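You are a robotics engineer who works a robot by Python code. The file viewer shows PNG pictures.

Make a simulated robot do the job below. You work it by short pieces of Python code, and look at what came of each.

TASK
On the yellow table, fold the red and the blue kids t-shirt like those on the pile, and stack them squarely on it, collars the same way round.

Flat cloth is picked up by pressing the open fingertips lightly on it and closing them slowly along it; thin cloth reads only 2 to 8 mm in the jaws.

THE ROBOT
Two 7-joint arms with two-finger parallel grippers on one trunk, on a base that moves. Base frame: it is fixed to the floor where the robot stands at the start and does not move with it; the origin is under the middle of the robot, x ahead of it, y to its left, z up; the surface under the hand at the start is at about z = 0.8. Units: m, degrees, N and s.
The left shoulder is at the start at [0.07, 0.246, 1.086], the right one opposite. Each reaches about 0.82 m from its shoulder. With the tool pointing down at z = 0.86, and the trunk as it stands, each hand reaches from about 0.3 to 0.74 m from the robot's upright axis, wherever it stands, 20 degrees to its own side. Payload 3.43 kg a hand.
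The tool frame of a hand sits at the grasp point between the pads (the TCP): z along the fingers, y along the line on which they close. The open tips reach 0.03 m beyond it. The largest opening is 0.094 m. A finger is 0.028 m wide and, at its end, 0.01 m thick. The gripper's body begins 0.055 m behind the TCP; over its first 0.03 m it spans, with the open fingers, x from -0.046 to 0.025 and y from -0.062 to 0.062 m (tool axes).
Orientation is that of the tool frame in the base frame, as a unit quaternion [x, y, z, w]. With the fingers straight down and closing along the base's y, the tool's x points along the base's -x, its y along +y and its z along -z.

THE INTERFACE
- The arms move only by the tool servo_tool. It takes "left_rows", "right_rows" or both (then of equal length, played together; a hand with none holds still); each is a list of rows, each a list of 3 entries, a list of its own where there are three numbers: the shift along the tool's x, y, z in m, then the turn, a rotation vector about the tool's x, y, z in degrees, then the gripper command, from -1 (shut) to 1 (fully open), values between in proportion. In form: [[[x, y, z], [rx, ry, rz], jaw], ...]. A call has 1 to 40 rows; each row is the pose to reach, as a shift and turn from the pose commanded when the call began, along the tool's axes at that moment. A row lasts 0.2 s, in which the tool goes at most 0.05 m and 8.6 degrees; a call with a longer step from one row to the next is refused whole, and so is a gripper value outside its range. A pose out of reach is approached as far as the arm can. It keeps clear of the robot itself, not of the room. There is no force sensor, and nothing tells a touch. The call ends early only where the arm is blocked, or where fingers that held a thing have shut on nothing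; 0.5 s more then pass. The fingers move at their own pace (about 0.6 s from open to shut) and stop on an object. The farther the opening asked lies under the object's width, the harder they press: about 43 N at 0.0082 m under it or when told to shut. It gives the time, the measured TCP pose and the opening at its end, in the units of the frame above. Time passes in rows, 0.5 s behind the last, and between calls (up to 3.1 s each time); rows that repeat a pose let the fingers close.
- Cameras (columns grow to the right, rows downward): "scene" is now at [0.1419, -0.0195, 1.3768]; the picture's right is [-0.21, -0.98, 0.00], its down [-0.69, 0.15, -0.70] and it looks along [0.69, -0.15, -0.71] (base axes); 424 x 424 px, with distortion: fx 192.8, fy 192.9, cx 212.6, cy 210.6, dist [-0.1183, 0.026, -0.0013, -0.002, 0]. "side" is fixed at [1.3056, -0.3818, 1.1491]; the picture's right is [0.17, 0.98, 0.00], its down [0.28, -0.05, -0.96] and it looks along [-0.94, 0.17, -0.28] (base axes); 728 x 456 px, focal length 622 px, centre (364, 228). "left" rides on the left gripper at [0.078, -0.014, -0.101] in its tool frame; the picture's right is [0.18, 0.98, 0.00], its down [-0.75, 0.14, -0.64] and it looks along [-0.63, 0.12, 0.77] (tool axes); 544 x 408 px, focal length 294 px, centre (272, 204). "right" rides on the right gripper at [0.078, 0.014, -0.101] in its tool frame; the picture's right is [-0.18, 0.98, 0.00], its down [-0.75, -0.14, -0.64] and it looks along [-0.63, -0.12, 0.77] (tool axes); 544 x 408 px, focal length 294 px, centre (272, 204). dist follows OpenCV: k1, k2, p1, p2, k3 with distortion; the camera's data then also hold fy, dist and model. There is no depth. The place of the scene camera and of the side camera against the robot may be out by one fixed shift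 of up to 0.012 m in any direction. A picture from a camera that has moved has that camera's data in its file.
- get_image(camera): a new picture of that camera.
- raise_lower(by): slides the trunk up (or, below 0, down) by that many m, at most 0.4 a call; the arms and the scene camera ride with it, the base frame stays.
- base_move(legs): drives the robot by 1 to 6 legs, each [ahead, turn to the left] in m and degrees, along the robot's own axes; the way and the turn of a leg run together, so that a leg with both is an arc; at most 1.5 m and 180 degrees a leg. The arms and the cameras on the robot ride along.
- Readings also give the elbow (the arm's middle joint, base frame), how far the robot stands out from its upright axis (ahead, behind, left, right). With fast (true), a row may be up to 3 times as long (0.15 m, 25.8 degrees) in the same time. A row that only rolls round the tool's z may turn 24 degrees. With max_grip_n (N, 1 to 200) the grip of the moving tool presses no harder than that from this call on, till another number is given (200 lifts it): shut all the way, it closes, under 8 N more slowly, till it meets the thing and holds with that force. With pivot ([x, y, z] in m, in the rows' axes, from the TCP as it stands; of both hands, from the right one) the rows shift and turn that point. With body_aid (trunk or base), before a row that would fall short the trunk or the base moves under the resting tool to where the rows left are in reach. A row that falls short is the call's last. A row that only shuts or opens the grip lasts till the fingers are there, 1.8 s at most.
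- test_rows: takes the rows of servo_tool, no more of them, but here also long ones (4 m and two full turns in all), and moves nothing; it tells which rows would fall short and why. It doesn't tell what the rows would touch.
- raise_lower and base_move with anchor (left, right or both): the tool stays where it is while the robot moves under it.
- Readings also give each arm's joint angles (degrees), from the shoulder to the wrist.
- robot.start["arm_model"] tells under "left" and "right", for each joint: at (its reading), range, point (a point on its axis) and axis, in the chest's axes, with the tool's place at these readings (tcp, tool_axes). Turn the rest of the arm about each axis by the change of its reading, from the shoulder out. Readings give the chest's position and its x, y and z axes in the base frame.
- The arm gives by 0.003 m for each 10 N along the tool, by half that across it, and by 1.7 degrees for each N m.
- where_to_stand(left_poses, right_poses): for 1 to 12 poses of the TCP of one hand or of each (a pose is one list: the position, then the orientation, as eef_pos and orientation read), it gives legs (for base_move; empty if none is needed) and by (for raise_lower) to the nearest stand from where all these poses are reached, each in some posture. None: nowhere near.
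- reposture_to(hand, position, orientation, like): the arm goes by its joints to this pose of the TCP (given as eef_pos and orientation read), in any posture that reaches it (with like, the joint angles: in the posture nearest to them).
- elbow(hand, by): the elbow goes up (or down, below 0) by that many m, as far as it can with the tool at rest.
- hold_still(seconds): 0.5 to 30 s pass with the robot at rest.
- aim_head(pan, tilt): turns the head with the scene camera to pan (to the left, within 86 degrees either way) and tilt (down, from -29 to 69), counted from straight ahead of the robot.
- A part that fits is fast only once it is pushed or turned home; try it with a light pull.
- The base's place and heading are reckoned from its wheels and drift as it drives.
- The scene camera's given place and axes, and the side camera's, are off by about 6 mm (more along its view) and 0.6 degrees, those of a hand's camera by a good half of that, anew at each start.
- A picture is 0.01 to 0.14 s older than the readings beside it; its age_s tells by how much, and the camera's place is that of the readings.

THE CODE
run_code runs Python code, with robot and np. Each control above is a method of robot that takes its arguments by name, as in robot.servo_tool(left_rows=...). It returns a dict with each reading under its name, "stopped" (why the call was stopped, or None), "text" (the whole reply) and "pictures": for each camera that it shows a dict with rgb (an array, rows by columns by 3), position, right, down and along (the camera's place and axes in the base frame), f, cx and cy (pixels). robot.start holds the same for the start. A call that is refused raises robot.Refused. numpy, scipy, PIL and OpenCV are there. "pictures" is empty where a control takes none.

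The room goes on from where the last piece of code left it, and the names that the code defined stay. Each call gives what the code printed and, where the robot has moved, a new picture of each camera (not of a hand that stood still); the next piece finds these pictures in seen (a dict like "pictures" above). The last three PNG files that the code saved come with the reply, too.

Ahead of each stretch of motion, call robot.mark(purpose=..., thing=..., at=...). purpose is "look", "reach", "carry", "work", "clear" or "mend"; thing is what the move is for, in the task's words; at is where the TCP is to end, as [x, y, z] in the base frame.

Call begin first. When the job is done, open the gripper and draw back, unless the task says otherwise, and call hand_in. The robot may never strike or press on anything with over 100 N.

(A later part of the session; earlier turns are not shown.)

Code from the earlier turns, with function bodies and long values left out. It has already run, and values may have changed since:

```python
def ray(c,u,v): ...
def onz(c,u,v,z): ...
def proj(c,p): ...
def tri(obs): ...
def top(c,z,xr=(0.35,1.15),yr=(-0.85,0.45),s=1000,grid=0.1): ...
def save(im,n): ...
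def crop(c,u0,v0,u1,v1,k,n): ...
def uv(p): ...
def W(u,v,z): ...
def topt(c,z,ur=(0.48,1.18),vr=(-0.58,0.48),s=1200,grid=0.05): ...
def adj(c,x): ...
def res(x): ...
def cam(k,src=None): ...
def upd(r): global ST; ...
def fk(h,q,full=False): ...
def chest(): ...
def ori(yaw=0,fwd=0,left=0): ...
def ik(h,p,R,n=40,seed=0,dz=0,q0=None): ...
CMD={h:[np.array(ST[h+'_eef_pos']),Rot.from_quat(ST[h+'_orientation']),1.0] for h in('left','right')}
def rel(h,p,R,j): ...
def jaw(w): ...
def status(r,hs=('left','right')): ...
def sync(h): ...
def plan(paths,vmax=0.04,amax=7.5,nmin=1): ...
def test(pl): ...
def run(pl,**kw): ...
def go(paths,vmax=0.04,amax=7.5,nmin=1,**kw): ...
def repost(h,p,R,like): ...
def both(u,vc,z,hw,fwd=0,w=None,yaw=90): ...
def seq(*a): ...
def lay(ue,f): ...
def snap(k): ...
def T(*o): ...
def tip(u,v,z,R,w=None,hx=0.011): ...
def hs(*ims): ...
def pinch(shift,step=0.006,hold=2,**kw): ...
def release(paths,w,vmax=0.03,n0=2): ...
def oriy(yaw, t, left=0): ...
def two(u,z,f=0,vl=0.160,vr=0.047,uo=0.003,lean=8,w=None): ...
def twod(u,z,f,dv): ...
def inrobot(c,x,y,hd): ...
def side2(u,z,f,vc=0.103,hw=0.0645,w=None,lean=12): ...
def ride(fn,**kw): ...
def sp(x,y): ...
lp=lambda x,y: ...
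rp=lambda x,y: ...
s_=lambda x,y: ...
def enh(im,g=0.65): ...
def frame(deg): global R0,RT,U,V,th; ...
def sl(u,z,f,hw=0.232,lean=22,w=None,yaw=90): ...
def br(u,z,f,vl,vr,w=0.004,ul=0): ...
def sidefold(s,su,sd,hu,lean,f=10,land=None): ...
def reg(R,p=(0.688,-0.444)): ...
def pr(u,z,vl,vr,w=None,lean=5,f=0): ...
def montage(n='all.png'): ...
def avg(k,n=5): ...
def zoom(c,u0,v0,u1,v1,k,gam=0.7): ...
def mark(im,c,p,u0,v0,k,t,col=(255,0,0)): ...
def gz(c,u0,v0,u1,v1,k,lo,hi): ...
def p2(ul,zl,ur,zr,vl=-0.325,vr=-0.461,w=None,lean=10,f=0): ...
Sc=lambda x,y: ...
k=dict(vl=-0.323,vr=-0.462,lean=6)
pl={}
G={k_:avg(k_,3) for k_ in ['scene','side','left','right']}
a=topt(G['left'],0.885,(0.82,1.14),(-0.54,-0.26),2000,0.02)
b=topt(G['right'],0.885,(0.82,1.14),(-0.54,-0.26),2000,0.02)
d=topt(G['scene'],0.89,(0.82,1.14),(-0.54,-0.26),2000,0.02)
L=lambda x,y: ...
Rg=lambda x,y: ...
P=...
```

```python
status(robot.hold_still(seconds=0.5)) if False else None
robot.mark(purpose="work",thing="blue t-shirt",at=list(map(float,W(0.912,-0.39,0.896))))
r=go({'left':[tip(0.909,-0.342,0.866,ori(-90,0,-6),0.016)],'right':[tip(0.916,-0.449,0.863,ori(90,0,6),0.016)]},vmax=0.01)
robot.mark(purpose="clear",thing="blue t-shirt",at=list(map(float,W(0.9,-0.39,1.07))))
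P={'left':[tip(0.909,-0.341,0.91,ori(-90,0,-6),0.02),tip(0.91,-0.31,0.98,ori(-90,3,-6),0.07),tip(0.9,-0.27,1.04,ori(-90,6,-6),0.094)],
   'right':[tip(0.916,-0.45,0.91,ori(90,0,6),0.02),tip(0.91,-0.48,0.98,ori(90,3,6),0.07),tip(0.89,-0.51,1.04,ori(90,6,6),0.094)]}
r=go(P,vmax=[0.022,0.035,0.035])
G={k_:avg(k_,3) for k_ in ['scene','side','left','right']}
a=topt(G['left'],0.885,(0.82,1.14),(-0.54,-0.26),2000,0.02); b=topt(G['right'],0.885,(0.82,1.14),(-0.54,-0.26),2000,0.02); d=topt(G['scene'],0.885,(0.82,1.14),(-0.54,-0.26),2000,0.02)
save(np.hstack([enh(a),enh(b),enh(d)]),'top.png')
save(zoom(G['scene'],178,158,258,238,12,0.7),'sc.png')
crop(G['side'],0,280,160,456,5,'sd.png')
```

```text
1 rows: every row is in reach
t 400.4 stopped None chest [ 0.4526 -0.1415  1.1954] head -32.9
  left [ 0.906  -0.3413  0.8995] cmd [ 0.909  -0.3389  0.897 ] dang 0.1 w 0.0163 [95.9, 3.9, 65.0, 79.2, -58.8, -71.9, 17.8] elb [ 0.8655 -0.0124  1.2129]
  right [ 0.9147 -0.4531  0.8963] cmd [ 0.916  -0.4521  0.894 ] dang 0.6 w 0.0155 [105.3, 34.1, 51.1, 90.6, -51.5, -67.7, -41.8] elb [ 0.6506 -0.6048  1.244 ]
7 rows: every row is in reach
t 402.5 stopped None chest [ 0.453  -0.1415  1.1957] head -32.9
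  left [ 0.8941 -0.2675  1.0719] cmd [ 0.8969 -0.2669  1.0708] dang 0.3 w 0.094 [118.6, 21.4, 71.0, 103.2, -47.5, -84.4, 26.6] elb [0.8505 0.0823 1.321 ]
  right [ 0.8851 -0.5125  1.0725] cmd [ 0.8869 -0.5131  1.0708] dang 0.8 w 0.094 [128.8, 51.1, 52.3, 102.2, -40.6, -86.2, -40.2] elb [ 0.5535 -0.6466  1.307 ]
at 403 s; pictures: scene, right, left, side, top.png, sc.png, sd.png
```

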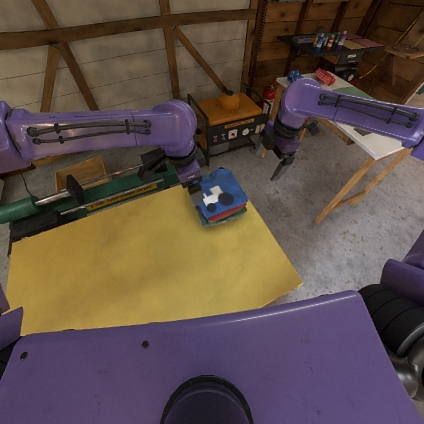

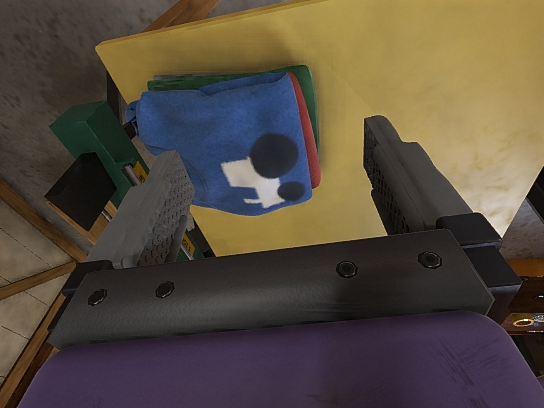

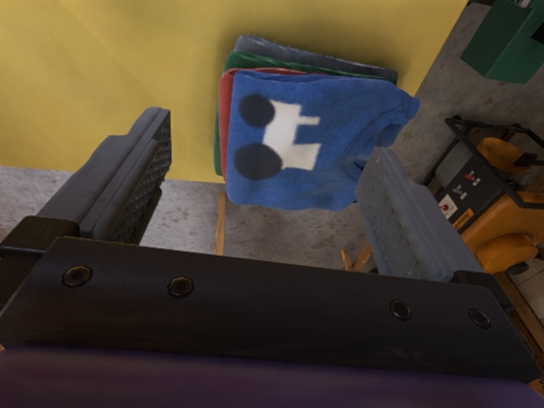

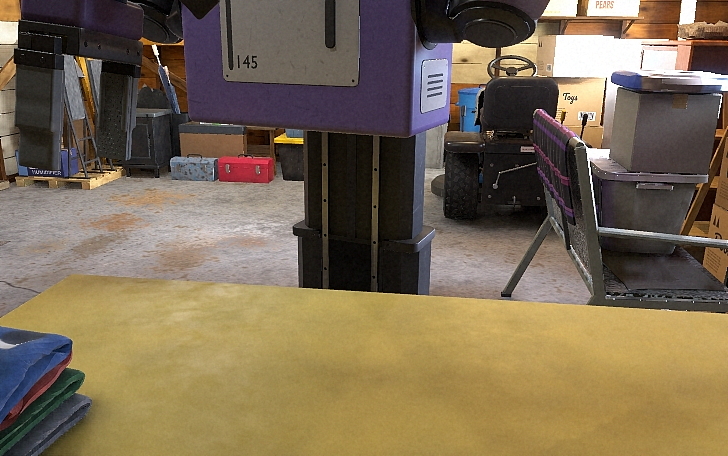

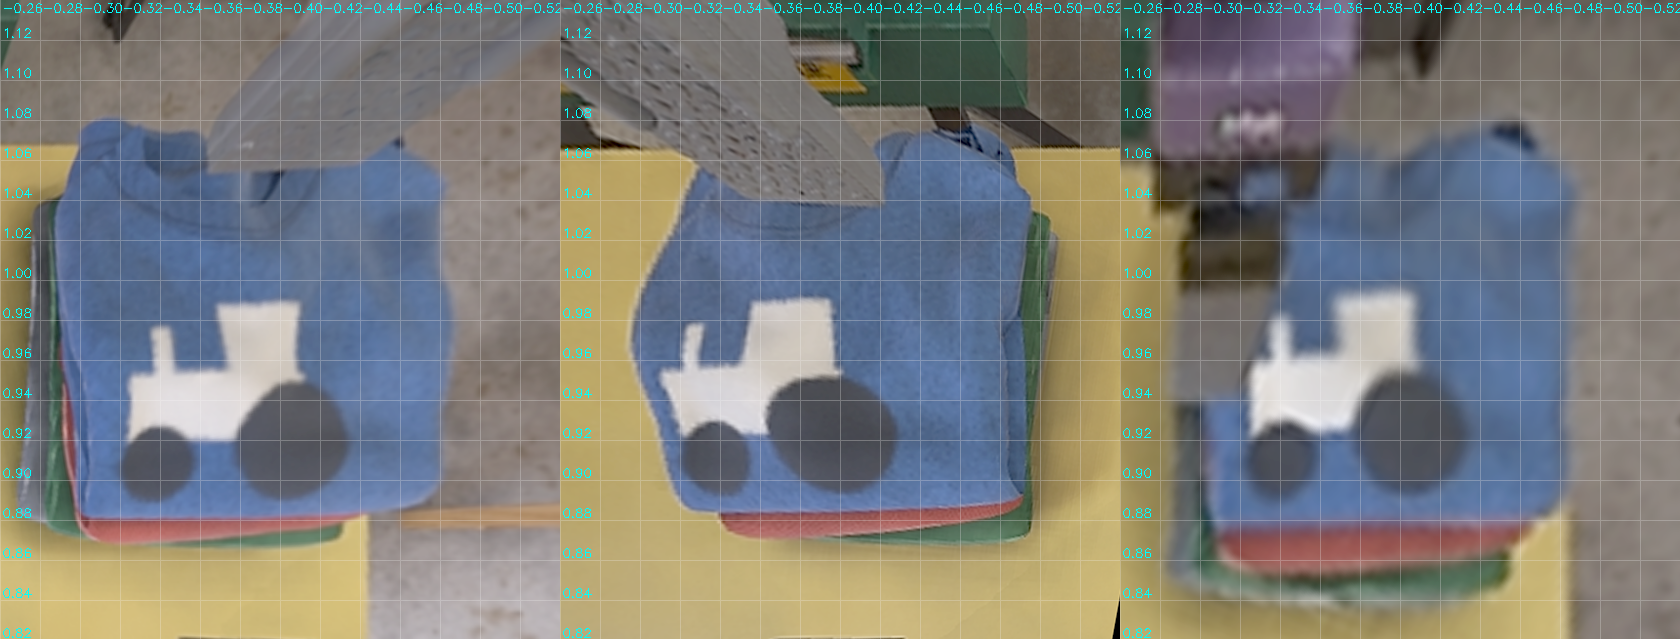

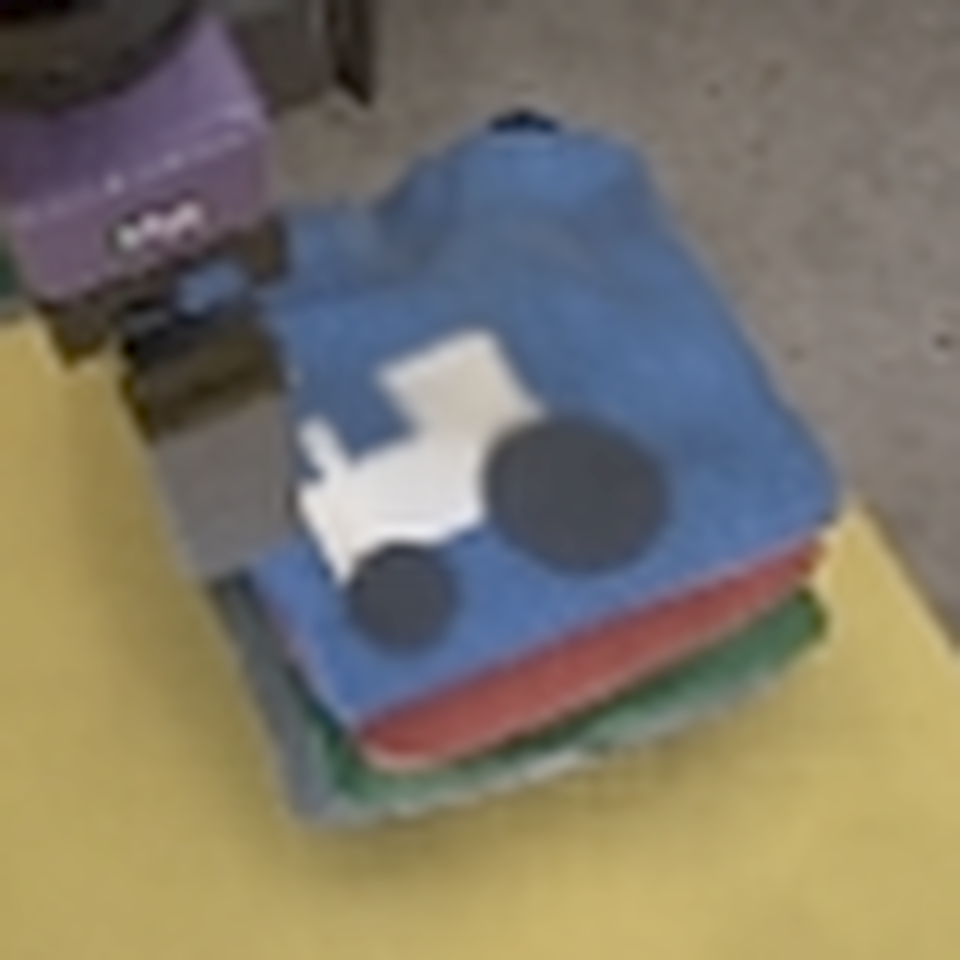

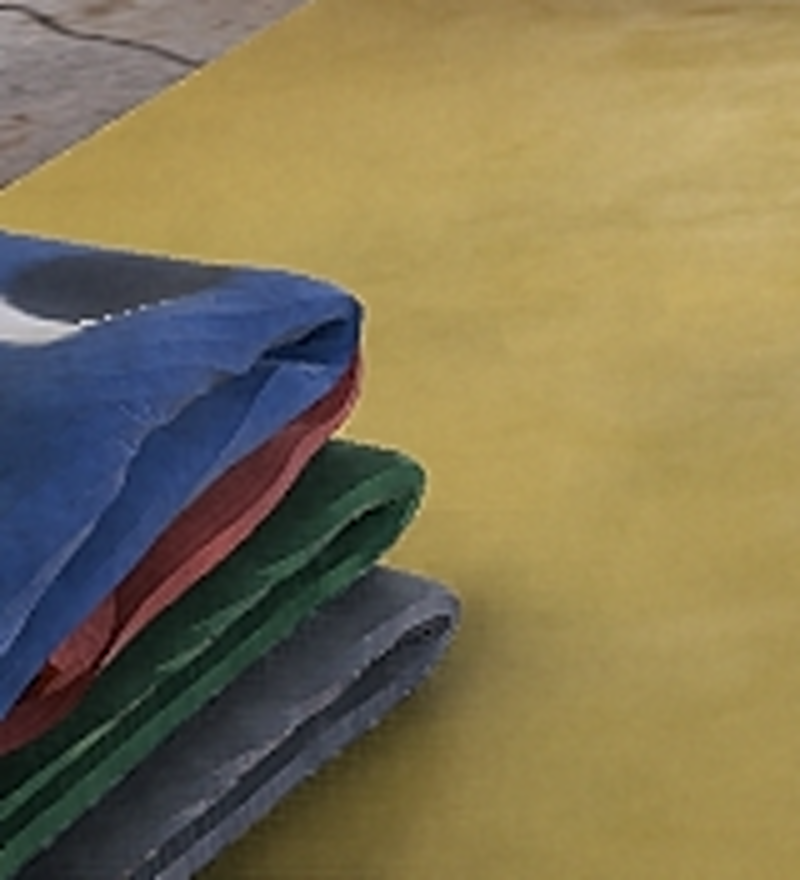

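Request:
hand_in()

```text
Handed in.
```

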